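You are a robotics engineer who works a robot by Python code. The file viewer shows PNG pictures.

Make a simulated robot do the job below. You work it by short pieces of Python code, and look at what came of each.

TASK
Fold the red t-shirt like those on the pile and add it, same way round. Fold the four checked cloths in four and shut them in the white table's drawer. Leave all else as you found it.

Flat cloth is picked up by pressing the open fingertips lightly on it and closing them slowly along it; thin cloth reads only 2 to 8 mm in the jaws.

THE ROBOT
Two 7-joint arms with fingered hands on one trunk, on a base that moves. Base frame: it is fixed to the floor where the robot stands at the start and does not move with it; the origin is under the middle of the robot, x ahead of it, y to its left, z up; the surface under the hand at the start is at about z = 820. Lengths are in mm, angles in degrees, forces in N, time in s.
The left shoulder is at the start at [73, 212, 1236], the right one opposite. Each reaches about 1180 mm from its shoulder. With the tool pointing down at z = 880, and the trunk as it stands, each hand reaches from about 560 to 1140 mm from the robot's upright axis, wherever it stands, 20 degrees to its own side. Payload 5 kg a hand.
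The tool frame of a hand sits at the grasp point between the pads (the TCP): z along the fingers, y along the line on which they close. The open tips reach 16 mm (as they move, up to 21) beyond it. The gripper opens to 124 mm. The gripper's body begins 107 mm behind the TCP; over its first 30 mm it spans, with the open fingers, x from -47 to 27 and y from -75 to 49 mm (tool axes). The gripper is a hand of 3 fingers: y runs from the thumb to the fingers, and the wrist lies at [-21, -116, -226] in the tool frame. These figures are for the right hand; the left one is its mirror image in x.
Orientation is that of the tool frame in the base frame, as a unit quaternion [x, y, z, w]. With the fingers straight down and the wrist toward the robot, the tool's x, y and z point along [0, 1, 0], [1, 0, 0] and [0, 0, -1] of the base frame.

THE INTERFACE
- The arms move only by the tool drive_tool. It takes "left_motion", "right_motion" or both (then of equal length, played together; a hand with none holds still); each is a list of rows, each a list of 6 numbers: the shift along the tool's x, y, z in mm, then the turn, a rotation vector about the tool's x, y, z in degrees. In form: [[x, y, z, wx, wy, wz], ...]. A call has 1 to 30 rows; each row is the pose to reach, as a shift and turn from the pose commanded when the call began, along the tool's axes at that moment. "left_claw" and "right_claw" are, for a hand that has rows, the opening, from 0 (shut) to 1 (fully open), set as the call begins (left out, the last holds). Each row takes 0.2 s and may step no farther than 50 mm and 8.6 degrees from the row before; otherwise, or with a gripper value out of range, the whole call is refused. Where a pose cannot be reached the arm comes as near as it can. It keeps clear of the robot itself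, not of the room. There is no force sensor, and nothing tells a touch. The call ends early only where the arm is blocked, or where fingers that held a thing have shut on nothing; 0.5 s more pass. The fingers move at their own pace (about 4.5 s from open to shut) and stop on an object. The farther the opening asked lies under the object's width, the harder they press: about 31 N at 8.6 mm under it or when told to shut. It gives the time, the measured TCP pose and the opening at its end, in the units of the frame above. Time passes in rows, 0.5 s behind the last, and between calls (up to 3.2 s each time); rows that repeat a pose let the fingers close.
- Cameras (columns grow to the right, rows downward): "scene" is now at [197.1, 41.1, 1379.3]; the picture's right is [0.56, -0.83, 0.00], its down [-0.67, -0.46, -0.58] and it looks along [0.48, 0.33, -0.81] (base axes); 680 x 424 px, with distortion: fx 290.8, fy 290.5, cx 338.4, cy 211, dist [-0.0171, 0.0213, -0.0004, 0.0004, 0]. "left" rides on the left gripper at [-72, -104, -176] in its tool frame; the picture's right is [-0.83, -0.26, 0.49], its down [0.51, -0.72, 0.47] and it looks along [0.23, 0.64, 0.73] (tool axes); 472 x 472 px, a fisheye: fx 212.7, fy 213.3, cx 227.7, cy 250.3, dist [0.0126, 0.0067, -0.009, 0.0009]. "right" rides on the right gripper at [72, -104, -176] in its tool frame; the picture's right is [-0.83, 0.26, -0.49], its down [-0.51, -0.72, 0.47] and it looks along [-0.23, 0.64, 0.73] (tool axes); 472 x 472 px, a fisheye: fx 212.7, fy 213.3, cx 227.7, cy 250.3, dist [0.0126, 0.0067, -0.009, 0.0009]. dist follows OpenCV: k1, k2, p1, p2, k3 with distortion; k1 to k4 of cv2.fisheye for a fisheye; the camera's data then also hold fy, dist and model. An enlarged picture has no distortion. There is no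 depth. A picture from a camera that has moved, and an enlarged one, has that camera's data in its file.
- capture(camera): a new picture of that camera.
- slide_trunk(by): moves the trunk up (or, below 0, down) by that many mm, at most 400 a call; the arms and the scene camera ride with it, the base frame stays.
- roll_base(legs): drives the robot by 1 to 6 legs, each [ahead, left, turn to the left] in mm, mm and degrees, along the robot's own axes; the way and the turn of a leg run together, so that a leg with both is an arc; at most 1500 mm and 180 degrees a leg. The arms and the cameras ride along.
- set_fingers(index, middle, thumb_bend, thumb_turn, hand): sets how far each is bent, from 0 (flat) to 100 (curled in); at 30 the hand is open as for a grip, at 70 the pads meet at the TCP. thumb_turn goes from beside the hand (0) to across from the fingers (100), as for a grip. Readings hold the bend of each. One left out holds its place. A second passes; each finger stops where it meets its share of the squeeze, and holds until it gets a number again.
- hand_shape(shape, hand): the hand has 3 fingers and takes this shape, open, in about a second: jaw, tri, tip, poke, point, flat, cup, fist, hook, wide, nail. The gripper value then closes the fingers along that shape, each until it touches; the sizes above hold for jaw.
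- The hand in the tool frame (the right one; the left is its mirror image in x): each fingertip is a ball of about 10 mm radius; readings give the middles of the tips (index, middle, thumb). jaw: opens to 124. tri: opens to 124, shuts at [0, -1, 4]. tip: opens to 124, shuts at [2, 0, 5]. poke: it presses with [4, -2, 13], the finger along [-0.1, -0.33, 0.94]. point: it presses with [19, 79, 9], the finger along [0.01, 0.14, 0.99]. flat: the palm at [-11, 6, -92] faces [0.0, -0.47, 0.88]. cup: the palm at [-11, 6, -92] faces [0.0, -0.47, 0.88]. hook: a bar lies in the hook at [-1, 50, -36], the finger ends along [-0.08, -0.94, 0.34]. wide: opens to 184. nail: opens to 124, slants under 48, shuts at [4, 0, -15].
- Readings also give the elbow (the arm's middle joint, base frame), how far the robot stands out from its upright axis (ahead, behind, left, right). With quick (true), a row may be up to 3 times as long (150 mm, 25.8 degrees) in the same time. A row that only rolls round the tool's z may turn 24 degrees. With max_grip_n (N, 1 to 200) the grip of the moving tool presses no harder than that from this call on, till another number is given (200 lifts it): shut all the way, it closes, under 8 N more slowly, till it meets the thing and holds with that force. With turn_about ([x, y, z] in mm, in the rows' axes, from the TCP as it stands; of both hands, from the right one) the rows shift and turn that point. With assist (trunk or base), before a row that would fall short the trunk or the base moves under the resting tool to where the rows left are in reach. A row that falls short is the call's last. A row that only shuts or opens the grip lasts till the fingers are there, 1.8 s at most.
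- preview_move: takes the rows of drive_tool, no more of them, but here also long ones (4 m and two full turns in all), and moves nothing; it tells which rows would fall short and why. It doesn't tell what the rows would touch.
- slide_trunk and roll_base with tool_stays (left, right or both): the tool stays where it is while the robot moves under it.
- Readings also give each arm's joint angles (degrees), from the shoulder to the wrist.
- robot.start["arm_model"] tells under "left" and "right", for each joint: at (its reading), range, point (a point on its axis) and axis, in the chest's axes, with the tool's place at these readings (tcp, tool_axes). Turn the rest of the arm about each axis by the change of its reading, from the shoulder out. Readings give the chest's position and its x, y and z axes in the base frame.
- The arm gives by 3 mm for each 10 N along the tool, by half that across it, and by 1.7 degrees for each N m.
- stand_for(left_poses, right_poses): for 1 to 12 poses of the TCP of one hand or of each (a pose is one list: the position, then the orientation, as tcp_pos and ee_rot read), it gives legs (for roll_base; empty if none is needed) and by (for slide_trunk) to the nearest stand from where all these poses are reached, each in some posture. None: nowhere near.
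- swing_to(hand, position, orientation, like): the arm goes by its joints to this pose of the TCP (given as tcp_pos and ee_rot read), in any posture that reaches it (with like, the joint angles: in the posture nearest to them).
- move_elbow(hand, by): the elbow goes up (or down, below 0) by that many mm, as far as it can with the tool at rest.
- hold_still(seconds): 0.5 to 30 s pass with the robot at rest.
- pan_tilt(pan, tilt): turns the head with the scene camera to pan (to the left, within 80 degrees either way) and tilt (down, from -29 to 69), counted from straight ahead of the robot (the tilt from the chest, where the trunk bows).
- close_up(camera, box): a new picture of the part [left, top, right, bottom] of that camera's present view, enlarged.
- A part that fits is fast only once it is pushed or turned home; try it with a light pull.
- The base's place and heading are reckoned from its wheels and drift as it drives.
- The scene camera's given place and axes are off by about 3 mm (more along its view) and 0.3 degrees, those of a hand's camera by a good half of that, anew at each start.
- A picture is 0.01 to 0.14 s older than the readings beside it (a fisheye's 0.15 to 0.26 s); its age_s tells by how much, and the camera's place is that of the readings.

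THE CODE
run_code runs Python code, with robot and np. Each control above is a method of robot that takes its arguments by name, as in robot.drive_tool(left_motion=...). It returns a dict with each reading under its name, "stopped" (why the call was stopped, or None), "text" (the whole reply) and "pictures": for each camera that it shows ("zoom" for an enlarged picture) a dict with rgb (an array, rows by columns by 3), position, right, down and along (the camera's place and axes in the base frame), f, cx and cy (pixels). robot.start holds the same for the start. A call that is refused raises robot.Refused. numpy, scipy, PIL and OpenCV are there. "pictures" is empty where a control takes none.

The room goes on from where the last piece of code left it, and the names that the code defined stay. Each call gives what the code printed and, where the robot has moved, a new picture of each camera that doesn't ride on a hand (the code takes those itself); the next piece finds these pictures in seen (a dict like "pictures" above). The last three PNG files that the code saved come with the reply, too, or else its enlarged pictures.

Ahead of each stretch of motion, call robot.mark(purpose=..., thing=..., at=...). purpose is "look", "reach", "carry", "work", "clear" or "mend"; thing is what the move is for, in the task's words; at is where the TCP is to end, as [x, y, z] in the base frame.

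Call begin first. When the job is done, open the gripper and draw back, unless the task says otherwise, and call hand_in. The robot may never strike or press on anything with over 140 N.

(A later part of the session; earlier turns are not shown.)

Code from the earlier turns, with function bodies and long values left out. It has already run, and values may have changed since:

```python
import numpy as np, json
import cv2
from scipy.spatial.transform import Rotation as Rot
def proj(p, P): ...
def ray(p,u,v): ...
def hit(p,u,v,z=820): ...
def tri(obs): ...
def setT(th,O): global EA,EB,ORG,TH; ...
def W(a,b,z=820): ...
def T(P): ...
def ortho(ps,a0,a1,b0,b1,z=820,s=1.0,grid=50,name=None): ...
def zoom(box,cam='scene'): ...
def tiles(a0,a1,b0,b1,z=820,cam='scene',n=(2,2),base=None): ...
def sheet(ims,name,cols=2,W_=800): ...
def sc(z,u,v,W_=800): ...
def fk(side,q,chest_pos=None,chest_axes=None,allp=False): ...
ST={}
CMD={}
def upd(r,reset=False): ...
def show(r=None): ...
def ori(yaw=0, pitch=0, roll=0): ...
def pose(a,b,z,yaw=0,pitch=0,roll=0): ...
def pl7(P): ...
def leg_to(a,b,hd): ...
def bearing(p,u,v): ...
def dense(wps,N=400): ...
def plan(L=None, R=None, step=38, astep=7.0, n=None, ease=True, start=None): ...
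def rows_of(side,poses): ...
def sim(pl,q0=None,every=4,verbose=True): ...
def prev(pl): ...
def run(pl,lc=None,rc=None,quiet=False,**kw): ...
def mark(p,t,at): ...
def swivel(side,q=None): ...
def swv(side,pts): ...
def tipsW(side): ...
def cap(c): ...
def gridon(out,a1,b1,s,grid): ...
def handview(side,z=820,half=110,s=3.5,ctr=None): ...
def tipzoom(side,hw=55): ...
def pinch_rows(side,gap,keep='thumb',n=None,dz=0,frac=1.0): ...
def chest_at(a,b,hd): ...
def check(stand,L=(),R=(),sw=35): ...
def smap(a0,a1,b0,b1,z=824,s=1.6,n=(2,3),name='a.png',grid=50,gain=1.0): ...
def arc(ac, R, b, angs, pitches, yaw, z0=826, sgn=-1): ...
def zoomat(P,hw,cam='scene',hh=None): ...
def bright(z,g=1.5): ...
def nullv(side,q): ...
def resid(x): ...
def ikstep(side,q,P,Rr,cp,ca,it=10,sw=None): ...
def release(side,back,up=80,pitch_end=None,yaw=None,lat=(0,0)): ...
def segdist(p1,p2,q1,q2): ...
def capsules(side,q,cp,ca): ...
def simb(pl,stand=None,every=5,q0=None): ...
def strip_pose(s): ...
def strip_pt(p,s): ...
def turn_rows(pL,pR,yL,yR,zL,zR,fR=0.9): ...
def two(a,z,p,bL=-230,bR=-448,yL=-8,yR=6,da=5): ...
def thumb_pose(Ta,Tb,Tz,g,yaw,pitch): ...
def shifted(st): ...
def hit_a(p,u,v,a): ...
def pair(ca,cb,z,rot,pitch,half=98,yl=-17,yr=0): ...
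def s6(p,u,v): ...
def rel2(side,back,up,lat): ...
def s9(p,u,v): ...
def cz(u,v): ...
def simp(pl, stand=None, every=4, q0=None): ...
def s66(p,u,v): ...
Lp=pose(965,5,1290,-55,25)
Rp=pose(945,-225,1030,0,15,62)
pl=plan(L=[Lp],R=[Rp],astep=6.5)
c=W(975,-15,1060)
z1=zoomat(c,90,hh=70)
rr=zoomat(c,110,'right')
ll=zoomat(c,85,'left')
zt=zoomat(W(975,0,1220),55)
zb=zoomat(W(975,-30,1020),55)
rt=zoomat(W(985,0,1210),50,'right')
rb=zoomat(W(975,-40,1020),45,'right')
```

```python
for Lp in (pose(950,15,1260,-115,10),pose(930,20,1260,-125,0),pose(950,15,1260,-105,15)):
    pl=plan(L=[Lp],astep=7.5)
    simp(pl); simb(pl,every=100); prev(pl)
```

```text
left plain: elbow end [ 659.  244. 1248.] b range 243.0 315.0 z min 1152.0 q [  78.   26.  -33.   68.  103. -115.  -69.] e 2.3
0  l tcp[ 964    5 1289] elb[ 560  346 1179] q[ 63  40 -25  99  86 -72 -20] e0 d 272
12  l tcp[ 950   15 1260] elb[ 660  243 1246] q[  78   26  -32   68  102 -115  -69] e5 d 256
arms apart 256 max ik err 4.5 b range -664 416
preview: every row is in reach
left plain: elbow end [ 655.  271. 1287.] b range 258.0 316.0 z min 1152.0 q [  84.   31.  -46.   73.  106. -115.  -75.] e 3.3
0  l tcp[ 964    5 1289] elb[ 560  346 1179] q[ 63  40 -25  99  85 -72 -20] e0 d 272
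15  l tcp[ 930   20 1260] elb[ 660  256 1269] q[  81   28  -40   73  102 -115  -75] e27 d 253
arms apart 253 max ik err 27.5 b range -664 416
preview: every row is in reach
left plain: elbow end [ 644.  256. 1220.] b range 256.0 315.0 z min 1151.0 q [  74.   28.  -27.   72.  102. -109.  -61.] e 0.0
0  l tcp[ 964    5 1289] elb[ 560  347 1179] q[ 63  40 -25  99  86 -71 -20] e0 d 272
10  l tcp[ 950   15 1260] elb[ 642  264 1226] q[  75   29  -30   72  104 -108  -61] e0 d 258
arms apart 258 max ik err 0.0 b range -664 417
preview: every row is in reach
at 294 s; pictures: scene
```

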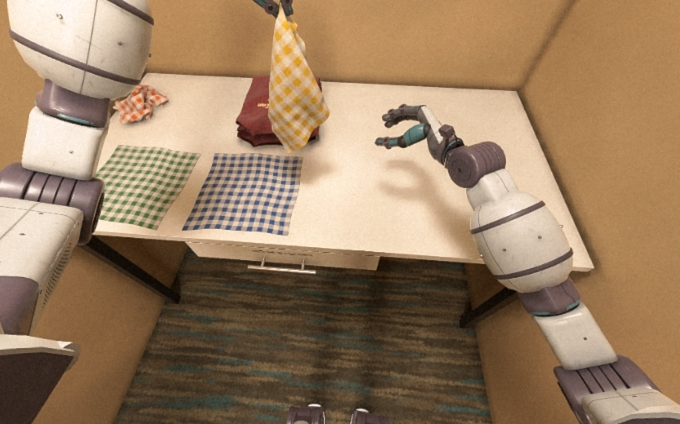

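```python
Lp=pose(935,20,1262,-118,4)
pl=plan(L=[Lp],astep=7.5)
mark('work','yellow checked cloth',Lp)
r=run(pl)
```

```text
left tcp [ 935.2   21.1 1261.7] err [ 0.2  1.1 -0.3] rot err [-0.1 -0.1 -0.1] gap 0.0 elb [ 646.  289. 1294.] q [84.4, 33.2, -49.0, 72.1, 110.5, -109.5, -71.5]
    tips [[-9.0, 3.5, 5.2], [9.9, 3.2, 4.8], [-0.1, -11.9, 4.0]] bend [70.0, 71.0, 70.0, 100.0]
right tcp [ 945.5 -224.2 1029. ] err [ 0.5  0.8 -1. ] rot err [-0.1 -0.2  0.1] gap 55.5 elb [ 398. -594.  972.] q [24.5, 28.5, -21.6, 108.5, 41.5, -37.6, 60.0]
    tips [[9.1, 36.7, 5.6], [-16.3, 37.8, 4.8], [0.0, -39.2, 3.1]] bend [52.0, 52.0, 53.0, 100.0]
t 297.3 base [ 233. -165.] 0.3 out [850.0, 260.0, 550.0, 520.0] chest [ 224. -167. 1376.] trunk [-556.0, 7.0] head [4.9, 55.9]
at 297 s; pictures: scene
```

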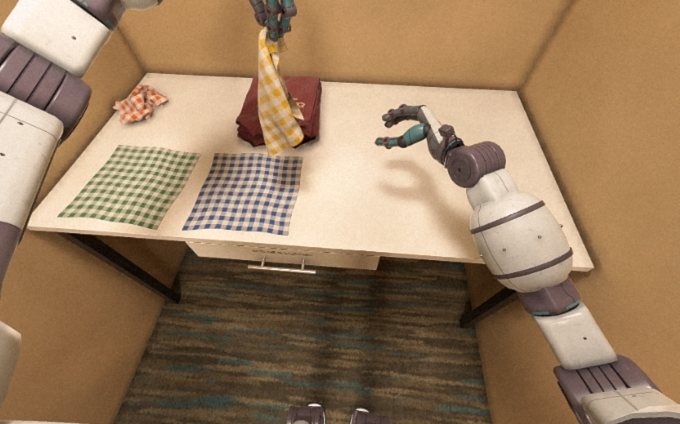

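```python
c=W(935,0,1040)
z1=zoomat(c,75); rr=zoomat(c,70,'right'); ll=zoomat(c,75,'left')
sheet([z1,rr,ll],'a.png',cols=3,W_=660)
```

```text
at 299 s; pictures: a.png
```

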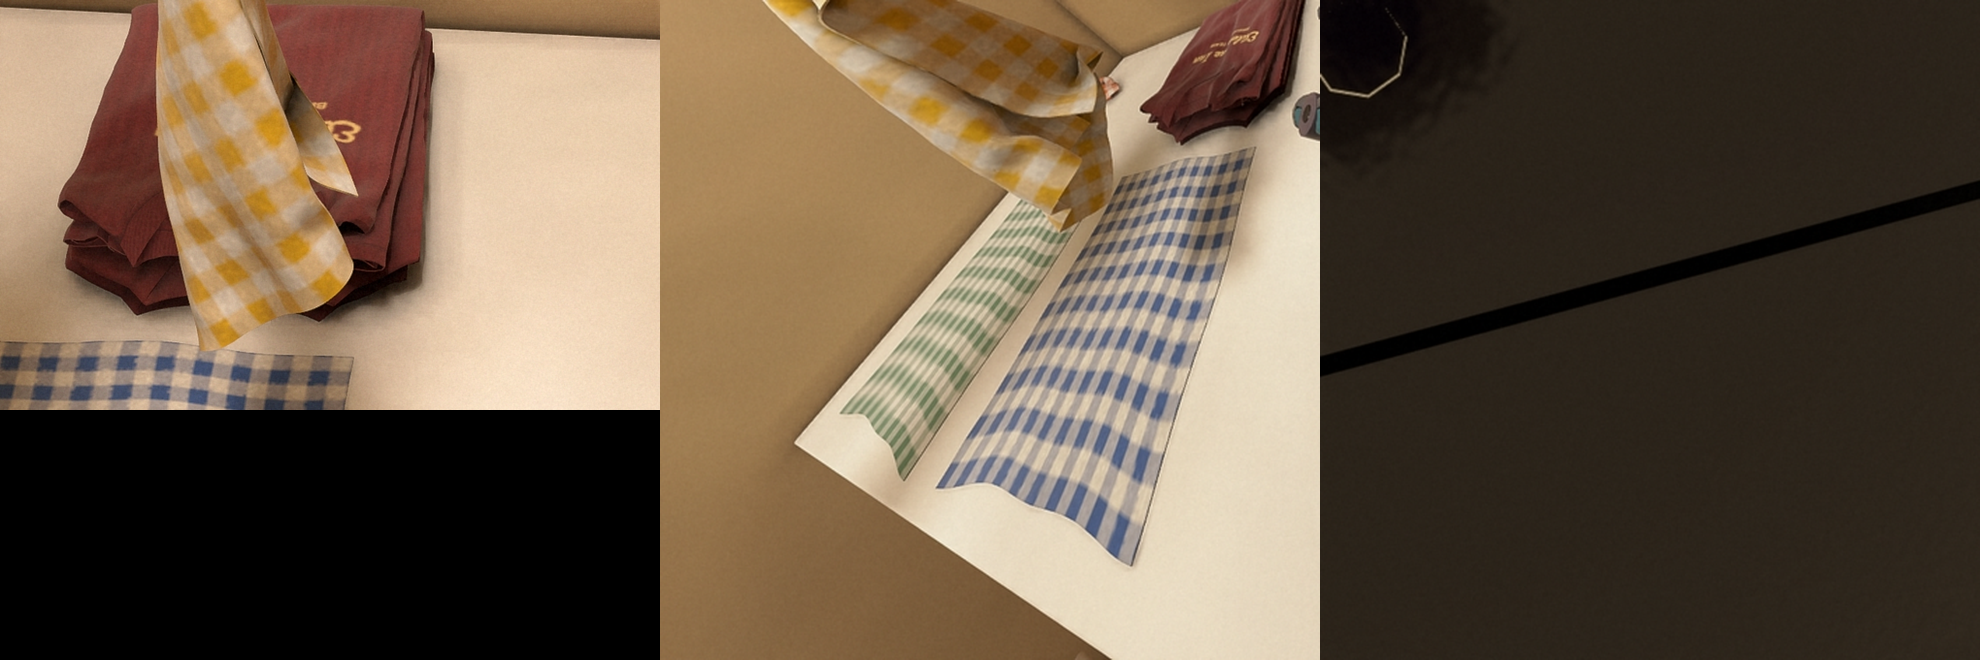

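```python
ps_=cap('scene'); pr=cap('right')
zs=zoom([250,75,340,165]); 
u,v=proj(pr,hit(*s66(rr,390,110),z=1020)); print(u,v)
zr=zoom([u-38,v-38,u+38,v+38],'right')
zr2=zoomat(W(945,0,1130),75,'right'); lf=cap('left')
sheet([zs,bright(zr,1.2),bright(zr2,1.2),lf],'a.png',cols=2,W_=800)
```

```text
76.10783268901852 314.0829796004569
at 299 s; pictures: a.png
```

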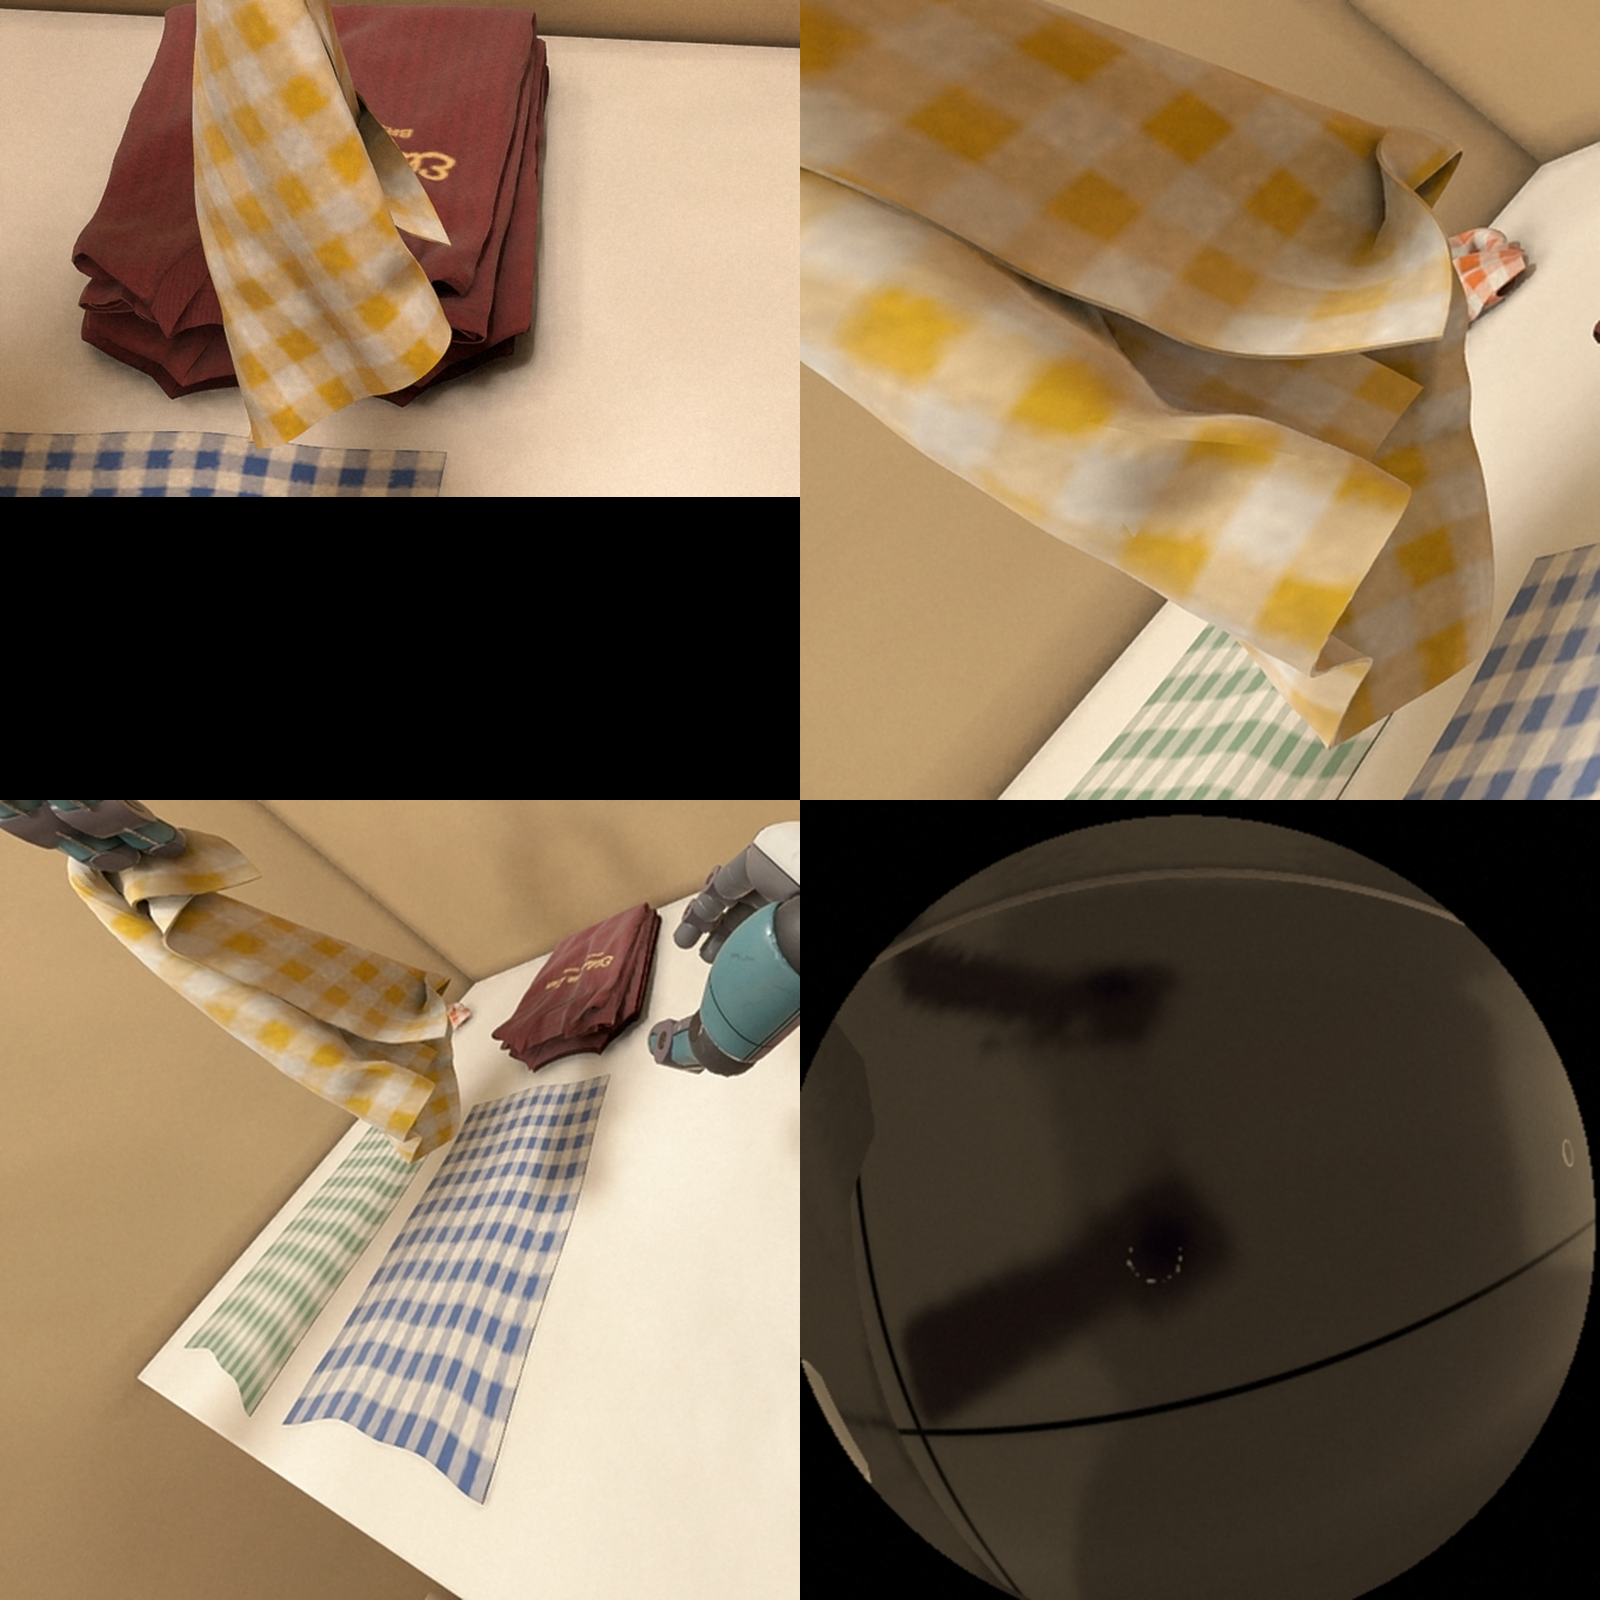

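```python
def curve3d(pa,A,pb,B):
    # points along polyline A (picture pa) matched to polyline B (picture pb) by closest rays
    out=[]; B=np.array(B,float); t=np.linspace(0,len(B)-1,200); Bd=np.stack([np.interp(t,range(len(B)),B[:,i]) for i in(0,1)],1)
    for a in A:
        best=min(((tri([sc(pa,*a),sc(pb,*b)])) for b in Bd),key=lambda x:x[1][0]); out.append(T(best[0])); print(a,T(best[0]).round(),round(best[1][0],1))
    return np.array(out)
X,e=tri([sc(zs,450,246),sc(zr,643,338)]); Cc=T(X); print('corner',Cc.round(),np.round(e,1))
print('edge to top'); E1=curve3d(zs,[(430,241),(412,235),(397,227)],zr,[(643,338),(560,349),(470,357),(400,350),(340,320),(250,280),(130,225),(0,168)])
print('edge to bottom'); E2=curve3d(zs,[(437,212),(420,183),(400,152),(380,122),(360,95)],zr,[(643,338),(650,290),(647,245),(632,208),(605,182),(578,155),(583,135),(600,128),(660,150)])
X,e=tri([sc(zs,255,440),sc(zr,535,745)]); print('tip',T(X).round(),np.round(e,1))
X,e=tri([sc(zs,448,340),sc(zr,610,490)]); print('near bulge',T(X).round(),np.round(e,1))
```

```text
corner [ 930.  -16. 1058.] [2.3 2.3]
edge to top
(430, 241) [ 935.   -6. 1055.] 1.6
(412, 235) [ 940.    3. 1052.] 0.6
(397, 227) [ 935.    9. 1059.] 0.0
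edge to bottom
(437, 212) [ 943.   -9. 1063.] 0.1
(420, 183) [9.560e+02 1.000e+00 1.068e+03] 0.1
(400, 152) [ 968.   11. 1075.] 0.1
(380, 122) [ 975.   21. 1085.] 0.0
(360, 95) [ 981.   30. 1094.] 0.0
tip [874.  77. 978.] [0.2 0.2]
near bulge [ 896.  -19. 1038.] [6.5 6.5]
at 299 s; pictures: none, as the robot has not moved
```

```python
pre=pose(915,-70,1058,68,85)
pl=plan(R=[pre],astep=7.8)
simp(pl); simb(pl,every=5); prev(pl)
mark('reach','yellow checked cloth',pose(940,0,1058,68,85))
r=run(pl,rc=0.33)
```

```text
right plain: elbow end [ 526. -589. 1045.] b range -635.0 -589.0 z min 971.0 q [ 47.  30. -62.  84.  21.  45.  32.] e 0.0
0  r tcp[ 944 -221 1031] elb[ 411 -636 1003] q[ 28  35 -30 108  38 -31  69] e0 d 259
5  r tcp[ 937 -181 1038] elb[ 403 -615  986] q[ 26  32 -32 105  42 -12  47] e0 d 226
10  r tcp[ 923 -114 1050] elb[ 471 -619 1024] q[ 38  34 -52  94  28  26  40] e0 d 175
15  r tcp[ 916  -74 1057] elb[ 496 -571 1011] q[ 40  27 -51  85   8  42  42] e0 d 151
16  r tcp[ 915  -70 1058] elb[ 499 -565 1011] q[ 40  27 -51  84   6  43  42] e0 d 148
arms apart 148 max ik err 0.0 b range -714 358
preview: every row is in reach
left tcp [ 935.2   21.1 1261.8] err [ 0.2  1.1 -0.2] rot err [-0.1 -0.1 -0.1] gap 0.0 elb [ 646.  289. 1294.] q [84.4, 33.2, -49.0, 72.1, 110.5, -109.5, -71.5]
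    tips [[-9.0, 3.5, 5.2], [9.9, 3.2, 4.8], [-0.1, -11.9, 4.0]] bend [70.0, 71.0, 70.0, 100.0]
right tcp [ 915.2  -69.4 1057.3] err [ 0.2  0.6 -0.7] rot err [-0.1 -0.2  0.2] gap 40.3 elb [ 521. -586. 1040.] q [45.6, 29.8, -60.5, 83.9, 19.2, 44.5, 32.7]
    tips [[8.0, 30.1, 5.0], [-15.7, 30.2, 4.8], [-0.4, -30.7, 2.6]] bend [57.0, 57.0, 57.0, 100.0]
t 302.9 base [ 233. -165.] 0.3 out [850.0, 260.0, 550.0, 520.0] chest [ 224. -167. 1376.] trunk [-556.0, 7.0] head [4.9, 55.9]
at 303 s; pictures: scene
```

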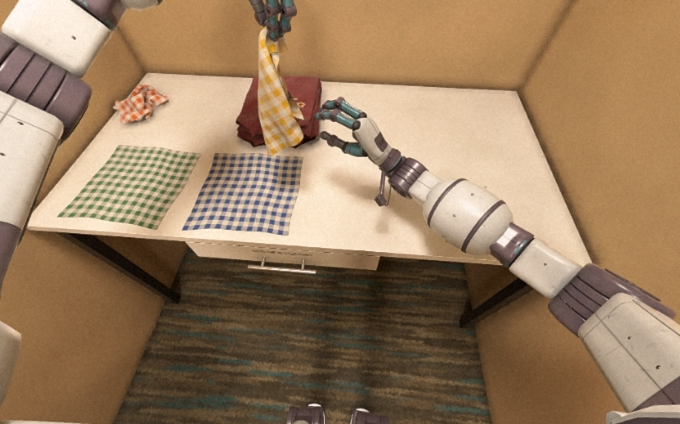

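```python
zs=zoomat(W(930,-25,1058),45); zr=zoomat(W(930,-20,1058),60,'right')
def dots(p,pts,col=(0,255,0)):
    im=p['rgb'].copy()
    for P in pts:
        u,v=proj(p,P); cv2.circle(im,(int(round(u)),int(round(v))),3,col,-1,cv2.LINE_AA)
    return im
sheet([dots(zs,tipsW('right')),dots(zr,tipsW('right'))],'a.png',cols=2,W_=800)
```

```text
at 303 s; pictures: a.png
```

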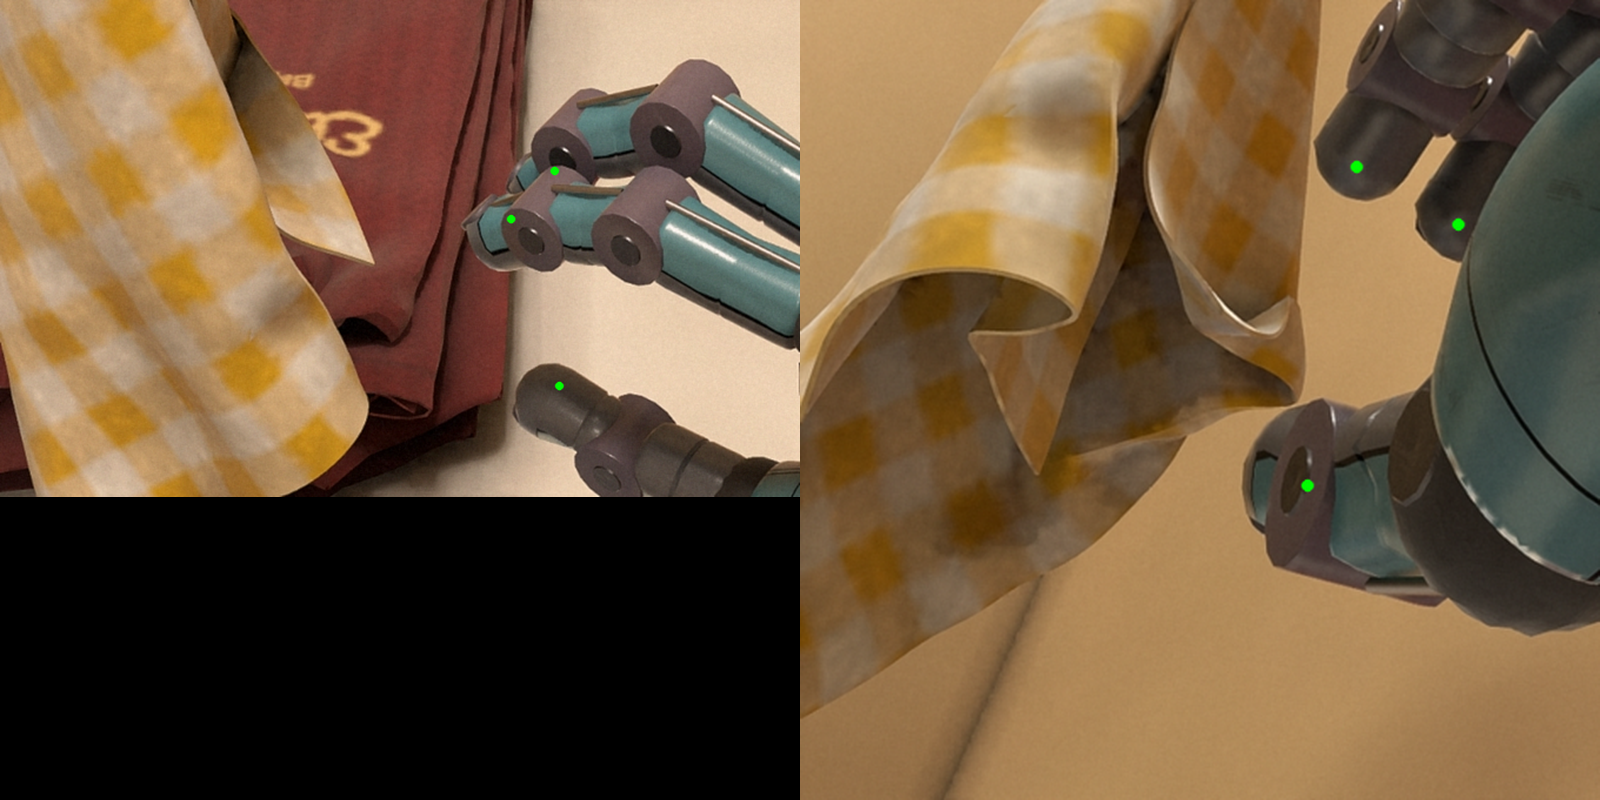

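```python
show()
zs=zoomat(W(930,-25,1058),45); zr=zoomat(W(935,-10,1058),32,'right')
im=bright(zr,1.2).copy()
for (u,v),col in (((374,264),(0,255,0)),((330,252),(0,0,255)),((280,235),(255,0,255)),((335,175),(0,255,255)),((290,100),(255,0,0))):
    p_,uu,vv=sc(zs,u,v); 
    for zz in np.arange(1000,1130,10):
        q_=proj(zr,hit(p_,uu,vv,z=zz)); cv2.circle(im,(int(q_[0]),int(q_[1])),2 if zz!=1060 else 4,col,-1)
sheet([zs,im],'a.png',cols=2,W_=800)
```

```text
left tcp [ 935.2   21.1 1261.8] err [ 0.2  1.1 -0.2] rot err [-0.1 -0.1 -0.1] gap 0.0 elb [ 646.  289. 1294.] q [84.4, 33.2, -49.0, 72.1, 110.5, -109.5, -71.5]
    tips [[-9.0, 3.5, 5.2], [9.9, 3.2, 4.8], [-0.1, -11.9, 4.0]] bend [70.0, 71.0, 70.0, 100.0]
right tcp [ 915.2  -69.4 1057.3] err [ 0.2  0.6 -0.7] rot err [-0.1 -0.2  0.2] gap 40.3 elb [ 521. -586. 1040.] q [45.6, 29.8, -60.5, 83.9, 19.2, 44.5, 32.7]
    tips [[8.0, 30.1, 5.0], [-15.7, 30.2, 4.8], [-0.4, -30.7, 2.6]] bend [57.0, 57.0, 57.0, 100.0]
t 302.9 base [ 233. -165.] 0.3 out [850.0, 260.0, 550.0, 520.0] chest [ 224. -167. 1376.] trunk [-556.0, 7.0] head [4.9, 55.9]
at 303 s; pictures: a.png
```

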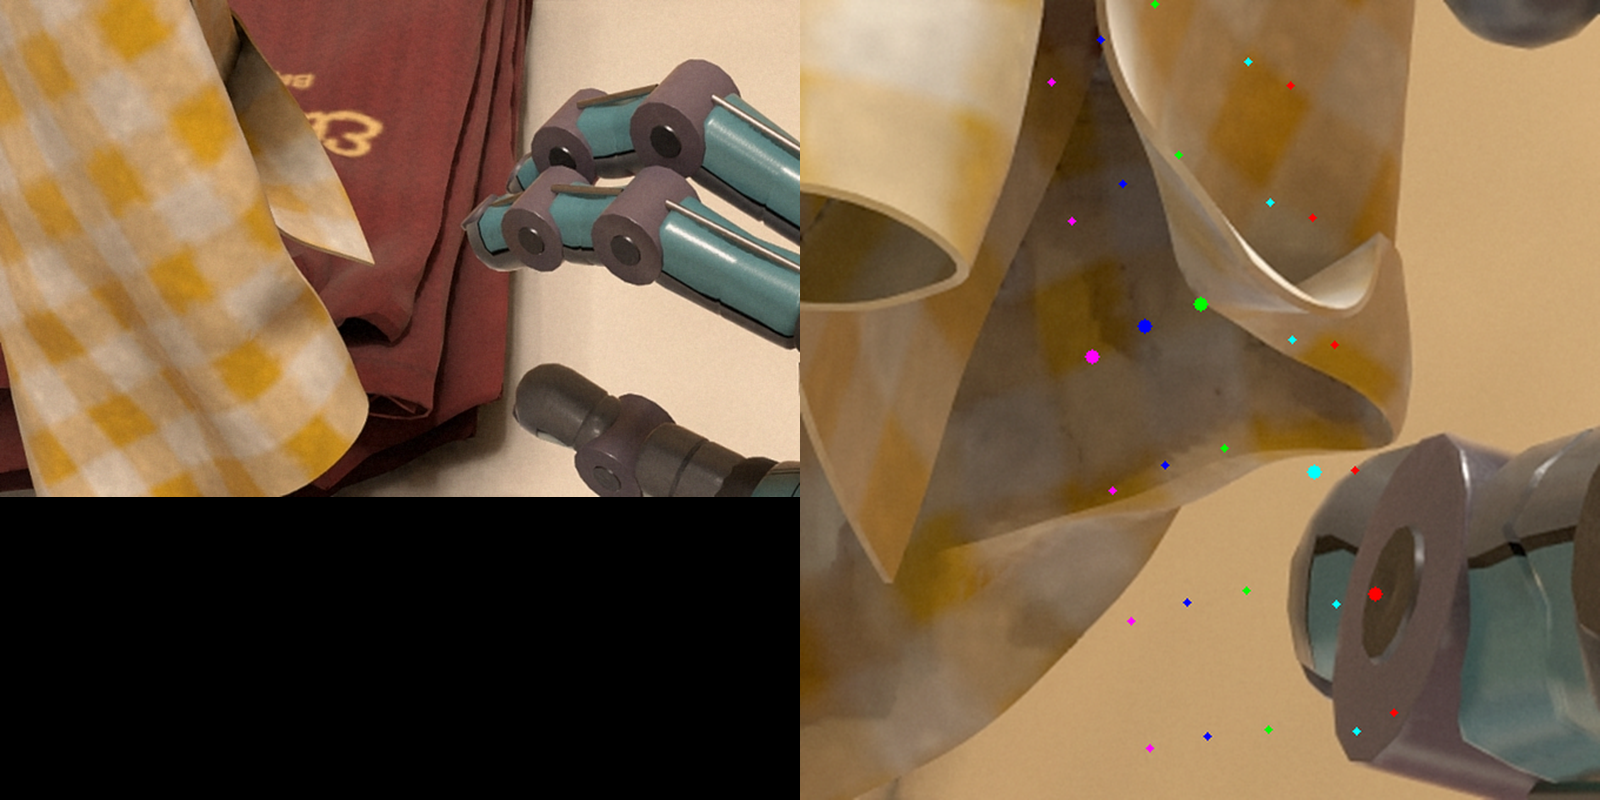

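```python
def intool(side,P): return Rot.from_quat(ST[side+'_ee_rot']).inv().apply(P-np.array(ST[side+'_tcp_pos']))
for o in ([sc(zs,388,254),sc(zr,440,243)],[sc(zs,388,254),sc(zr,400,195)],[sc(zs,349,165),sc(zr,530,308)],[sc(zs,304,90),sc(zr,582,240)],[sc(zs,300,228),sc(zr,305,30)],[sc(zs,382,400),sc(zr,-60,200)]):
    X,e=tri(o); print(T(X).round(),np.round(e,1),'tool',intool('right',X).round())
```

```text
[ 920.  -23. 1066.] [0.1 0.1] tool [13. 12. 44.]
[ 915.  -23. 1068.] [1.6 1.6] tool [18. 15. 42.]
[ 947.   -8. 1074.] [0. 0.] tool [-6. 22. 67.]
[ 959.    4. 1090.] [1.6 1.6] tool [-12.  40.  81.]
[ 905.   -4. 1085.] [0.7 0.7] tool [34. 32. 55.]
[ 875.  -22. 1045.] [7.2 7.2] tool [ 55. -10.  29.]
at 303 s; pictures: none, as the robot has not moved
```

```python
P,Rr=CMD['right']; g=(P+Rr.apply([7,9,62]),Rr); print(T(g[0]).round())
mark('reach','yellow checked cloth',g)
r=run(plan(R=[g],n=5),rc=0.26,quiet=True)
t1=tipzoom('right',50); s1=zoomat(g[0],45)
r=run({'right':[g]*2},rc=0)
t2=tipzoom('right',50); s2=zoomat(g[0],45)
sheet([t1,t2,s1,s2],'a.png',cols=2,W_=700)
```

```text
[ 932.   -9. 1062.]
left tcp [ 935.2   20.9 1261.6] err [ 0.2  0.9 -0.4] rot err [-0.1 -0.1 -0.1] gap 0.0 elb [ 646.  289. 1294.] q [84.4, 33.2, -49.0, 72.1, 110.5, -109.4, -71.5]
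    tips [[-9.0, 4.0, 5.6], [9.9, 3.2, 4.8], [-0.1, -11.9, 4.0]] bend [70.0, 71.0, 70.0, 100.0]
right tcp [ 932.5   -8.7 1061.1] err [ 0.6  0.7 -0.5] rot err [-0.1 -0.2  0.2] gap 0.0 elb [ 546. -535. 1033.] q [47.6, 23.3, -61.1, 79.5, 18.2, 42.4, 31.9]
    tips [[9.3, 5.0, 4.8], [-18.1, 0.3, 3.7], [-2.9, -3.5, 3.0]] bend [70.0, 72.0, 70.0, 100.0]
t 306.8 base [ 233. -165.] 0.3 out [850.0, 260.0, 550.0, 470.0] chest [ 224. -167. 1376.] trunk [-556.0, 7.0] head [4.9, 55.9]
at 307 s; pictures: scene, a.png
```

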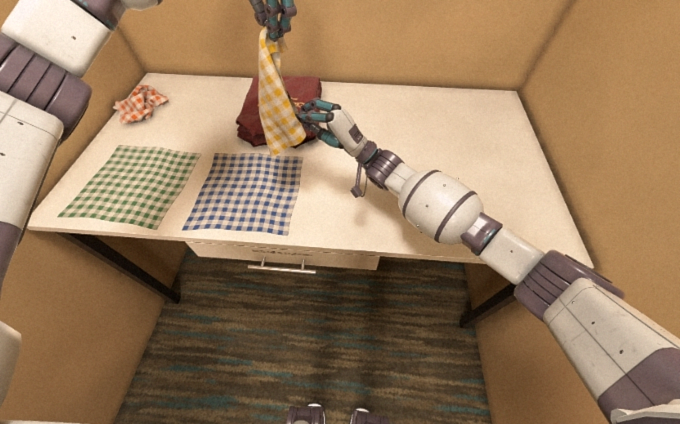

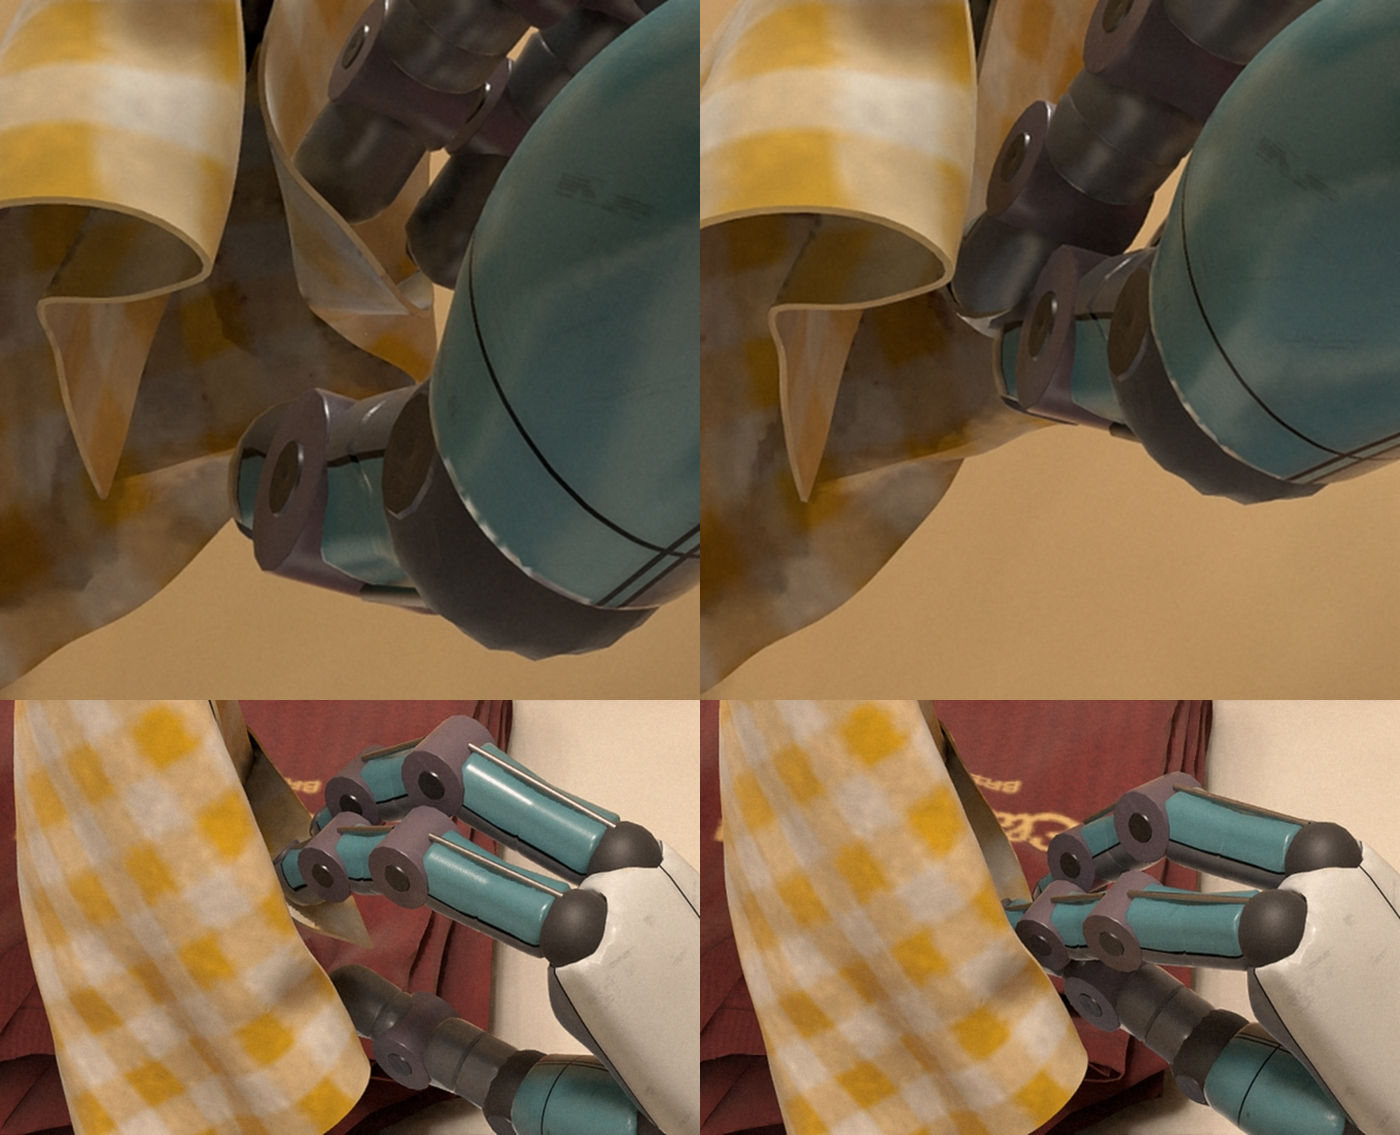

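```python
def camclear(side,q,cp=None,ca=None):
    cp=ST['chest position'] if cp is None else cp; ca=ST['chest axes'] if ca is None else ca
    tcp,Rt,pts,axs=fk(side,q,cp,ca,True); c=tcp+Rt@[72*(1 if side=='right' else -1),-104,-176]
    d=pts[5]-pts[3]; t=np.clip((c-pts[3])@d/(d@d),0,1); return round(float(np.linalg.norm(pts[3]+t*d-c))),round(float((1-t)*np.linalg.norm(d)))
print('now',camclear('left',ST['left_joint angles']),camclear('right',ST['right_joint angles']))
Lw=[pose(938,0,1240,-105,14),pose(940,-35,1205,-88,24),pose(940,-60,1190,-78,28)]
Rw=[pose(935,-100,1078,50,62,10),pose(938,-205,1120,18,30,32),pose(940,-258,1190,0,10,45)]
pl=plan(L=Lw,R=Rw,step=32)
print([round(np.linalg.norm(a[0]-b[0])) for a,b in zip(pl['left'],pl['right'])])
q=simp(pl); print({k:camclear(k,q[k]) for k in q}); simb(pl,every=5); prev(pl)
```

```text
now (10, 106) (106, 0)
[201, 200, 198, 197, 195, 193, 192, 190, 189, 189, 188, 188, 189, 190, 191, 191, 191, 192, 194, 196, 198]
left plain: elbow end [ 556.  347. 1175.] b range 289.0 347.0 z min 1175.0 q [ 62.  41. -40.  93. 107. -65. -45.] e 0.0
right plain: elbow end [ 502. -628. 1053.] b range -628.0 -546.0 z min 1005.0 q [ 42.  33. -20. 117.  46. -69.  60.] e 0.0
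{'left': (88, 59), 'right': (106, 0)}
0  l tcp[ 935   19 1261] elb[ 655  254 1250] q[  78   28  -35   72  101 -115  -69] e10 r tcp[ 932  -16 1062] elb[ 521 -528 1009] q[ 43  22 -53  82   7  39  40] e0 d 126
5  l tcp[ 937    8 1248] elb[ 644  259 1225] q[  74   28  -32   74  102 -111  -63] e0 r tcp[ 934  -69 1071] elb[ 500 -603 1034] q[ 42  32 -54  97  23  16  31] e0 d 117
10  l tcp[ 939  -16 1223] elb[ 611  286 1187] q[ 68  32 -31  80 105 -95 -56] e0 r tcp[ 936 -153 1094] elb[ 450 -617 1010] q[ 34  33 -35 113  28 -26  38] e0 d 112
15  l tcp[ 940  -43 1199] elb[ 576  309 1153] q[ 61  35 -30  88 104 -80 -49] e0 r tcp[ 939 -224 1139] elb[ 480 -638 1044] q[ 39  35 -28 118  36 -56  56] e0 d 115
20  l tcp[ 940  -60 1190] elb[ 558  319 1140] q[ 58  37 -31  93 101 -71 -44] e0 r tcp[ 940 -258 1190] elb[ 503 -656 1077] q[ 44  38 -25 117  47 -65  64] e0 d 122
arms apart 112 max ik err 10.2 b range -726 389
preview: every row is in reach
at 308 s; pictures: scene
```

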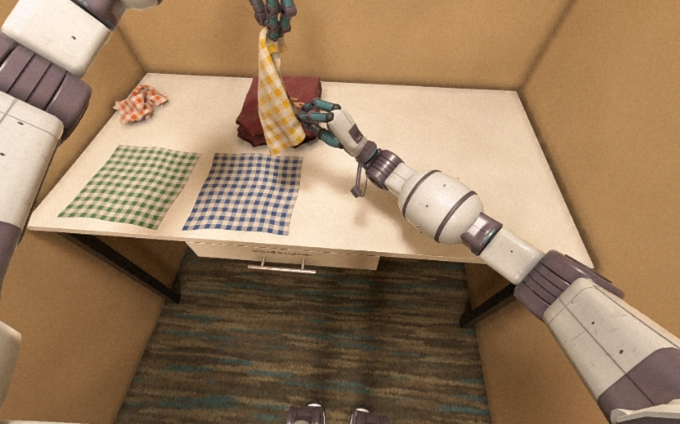

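```python
mark('work','yellow checked cloth',Rw[-1])
r=run(pl)
```

```text
left tcp [ 940.1  -59.5 1189.5] err [ 0.1  0.5 -0.5] rot err [ 0.  -0.1  0.1] gap 0.0 elb [ 556.  359. 1191.] q [64.8, 43.4, -43.7, 93.0, 110.4, -62.5, -46.6]
    tips [[-9.0, 4.0, 5.6], [9.9, 3.2, 4.8], [-0.1, -11.9, 4.0]] bend [70.0, 71.0, 70.0, 100.0]
right tcp [ 939.9 -257.5 1189.1] err [-0.1  0.5 -0.9] rot err [ 0.1 -0.2 -0.2] gap 0.0 elb [ 503. -630. 1055.] q [42.5, 33.6, -20.6, 116.7, 46.1, -68.6, 60.6]
    tips [[9.3, 5.0, 4.8], [-18.1, 0.3, 3.7], [-3.5, -2.6, 3.0]] bend [70.0, 72.0, 70.0, 100.0]
t 312.9 base [ 233. -165.] 0.3 out [750.0, 260.0, 620.0, 560.0] chest [ 224. -167. 1376.] trunk [-556.0, 7.0] head [4.9, 55.9]
at 313 s; pictures: scene
```

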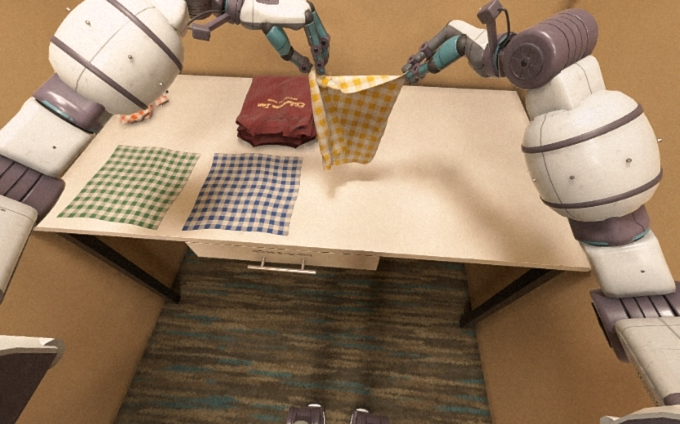

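```python
z1=zoomat(W(940,-160,1080),125); z2=zoomat(W(940,-120,1175),60); l=cap('left'); r_=cap('right')
sheet([z1,z2,l,r_],'a.png',cols=2,W_=800)
```

```text
at 314 s; pictures: a.png
```

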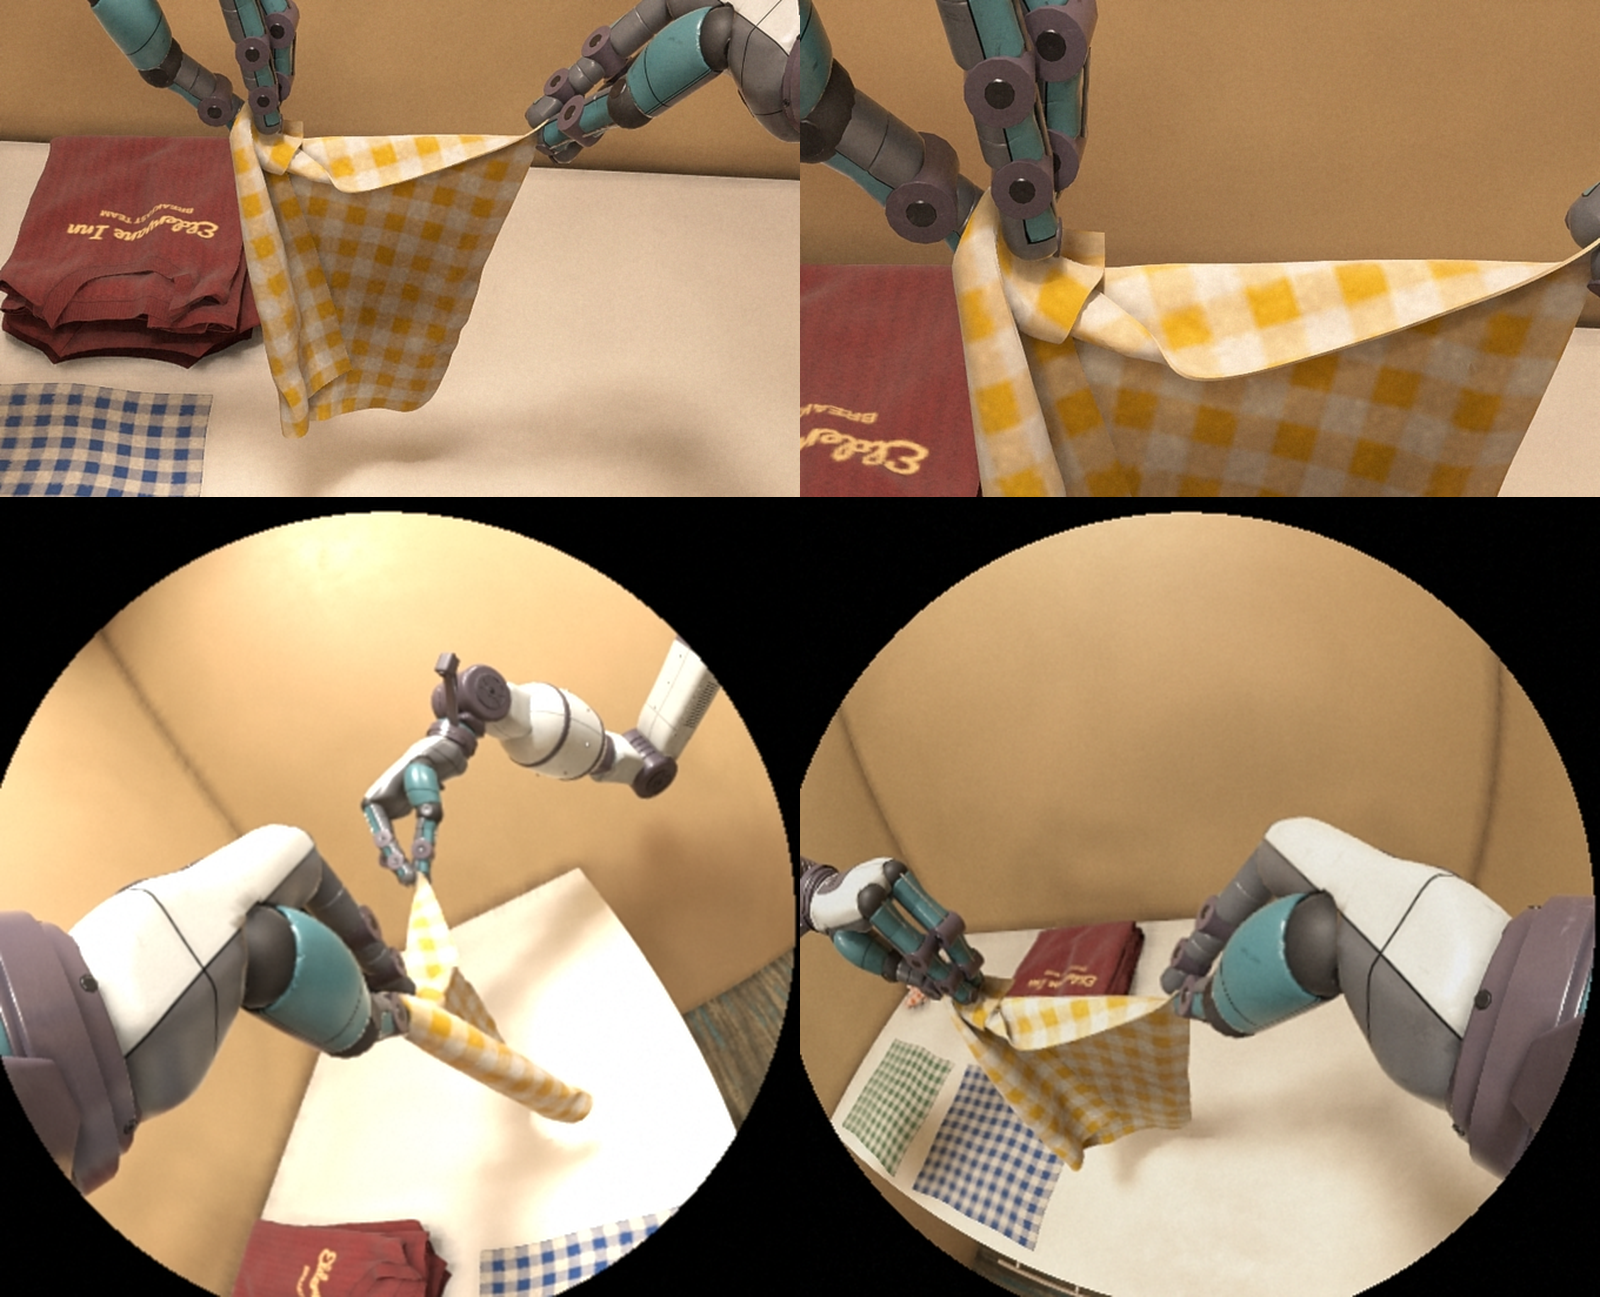

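```python
Lw=[pose(940,-55,1150,-72,28),pose(940,-52,1112,-66,28)]
Rw=[pose(945,-228,1235,0,14,35),pose(950,-165,1268,0,18,18)]
pl=plan(L=Lw,R=Rw,step=26)
print([round(np.linalg.norm(a[0]-b[0])) for a,b in zip(pl['left'],pl['right'])])
q=simp(pl); print({k:camclear(k,q[k]) for k in q}); simb(pl,every=0)
mark('mend','yellow checked cloth',Lw[-1])
r=run(pl,quiet=True)
p0=CMD['left']; 
away=pose(925,35,1140,-55,28)
pl=plan(L=[away],n=7); pl['left']=[(p0[0]+np.array([0,0,1.5*i]),p0[1]) for i in (1,2,3,4)]+[(P+np.array([0,0,6]),R_) for P,R_ in pl['left']]
r=run(pl,lc=0.36)
```

```text
[196, 193, 193, 193, 194, 193, 193]
left plain: elbow end [ 511.  382. 1164.] b range 361.0 382.0 z min 1164.0 q [ 57.  47. -46.  99. 101. -48. -39.] e 0.0
right plain: elbow end [ 633. -552. 1147.] b range -628.0 -552.0 z min 1060.0 q [ 65.  24. -40. 117.  25. -93.  62.] e 0.0
{'left': (102, 30), 'right': (106, 0)}
arms apart 85 max ik err 0.0 b range -718 415
left tcp [ 924.6   35.8 1146. ] err [-0.4  0.8  0. ] rot err [-0.1  0.   0.1] gap 43.7 elb [ 451.  440. 1199.] q [53.9, 58.0, -41.6, 105.8, 97.6, -42.9, -29.1]
    tips [[-8.2, 32.5, 4.9], [16.8, 31.8, 5.9], [-0.4, -34.3, 3.8]] bend [55.0, 56.0, 56.0, 100.0]
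right tcp [ 950.2 -163.8 1267.4] err [ 0.2  1.2 -0.6] rot err [-0.2  0.2 -0.1] gap 0.0 elb [ 632. -548. 1143.] q [64.2, 24.0, -39.6, 116.6, 24.6, -92.5, 61.6]
    tips [[8.5, 6.0, 5.3], [-18.1, 0.3, 3.7], [-2.1, -1.6, 1.5]] bend [70.0, 72.0, 70.0, 100.0]
t 318.4 base [ 233. -165.] 0.3 out [760.0, 260.0, 700.0, 480.0] chest [ 224. -167. 1376.] trunk [-556.0, 7.0] head [4.9, 55.9]
at 318 s; pictures: scene
```

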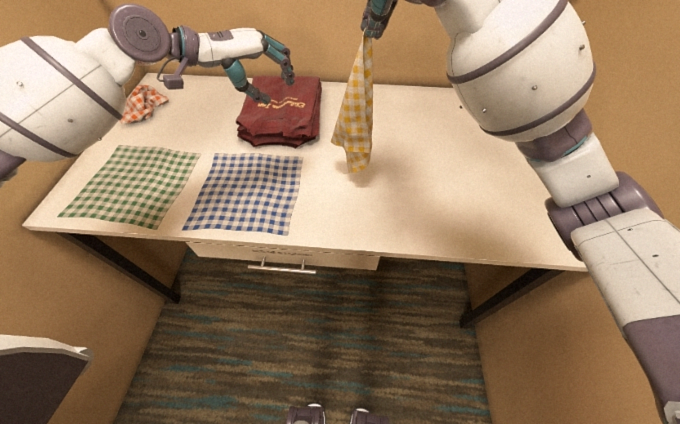

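```python
z1=zoomat(W(950,-150,1080),125); l=zoomat(W(950,-150,1060),110,'left'); r_=cap('right')
sheet([z1,l,r_],'a.png',cols=3,W_=660)
```

```text
at 319 s; pictures: a.png
```

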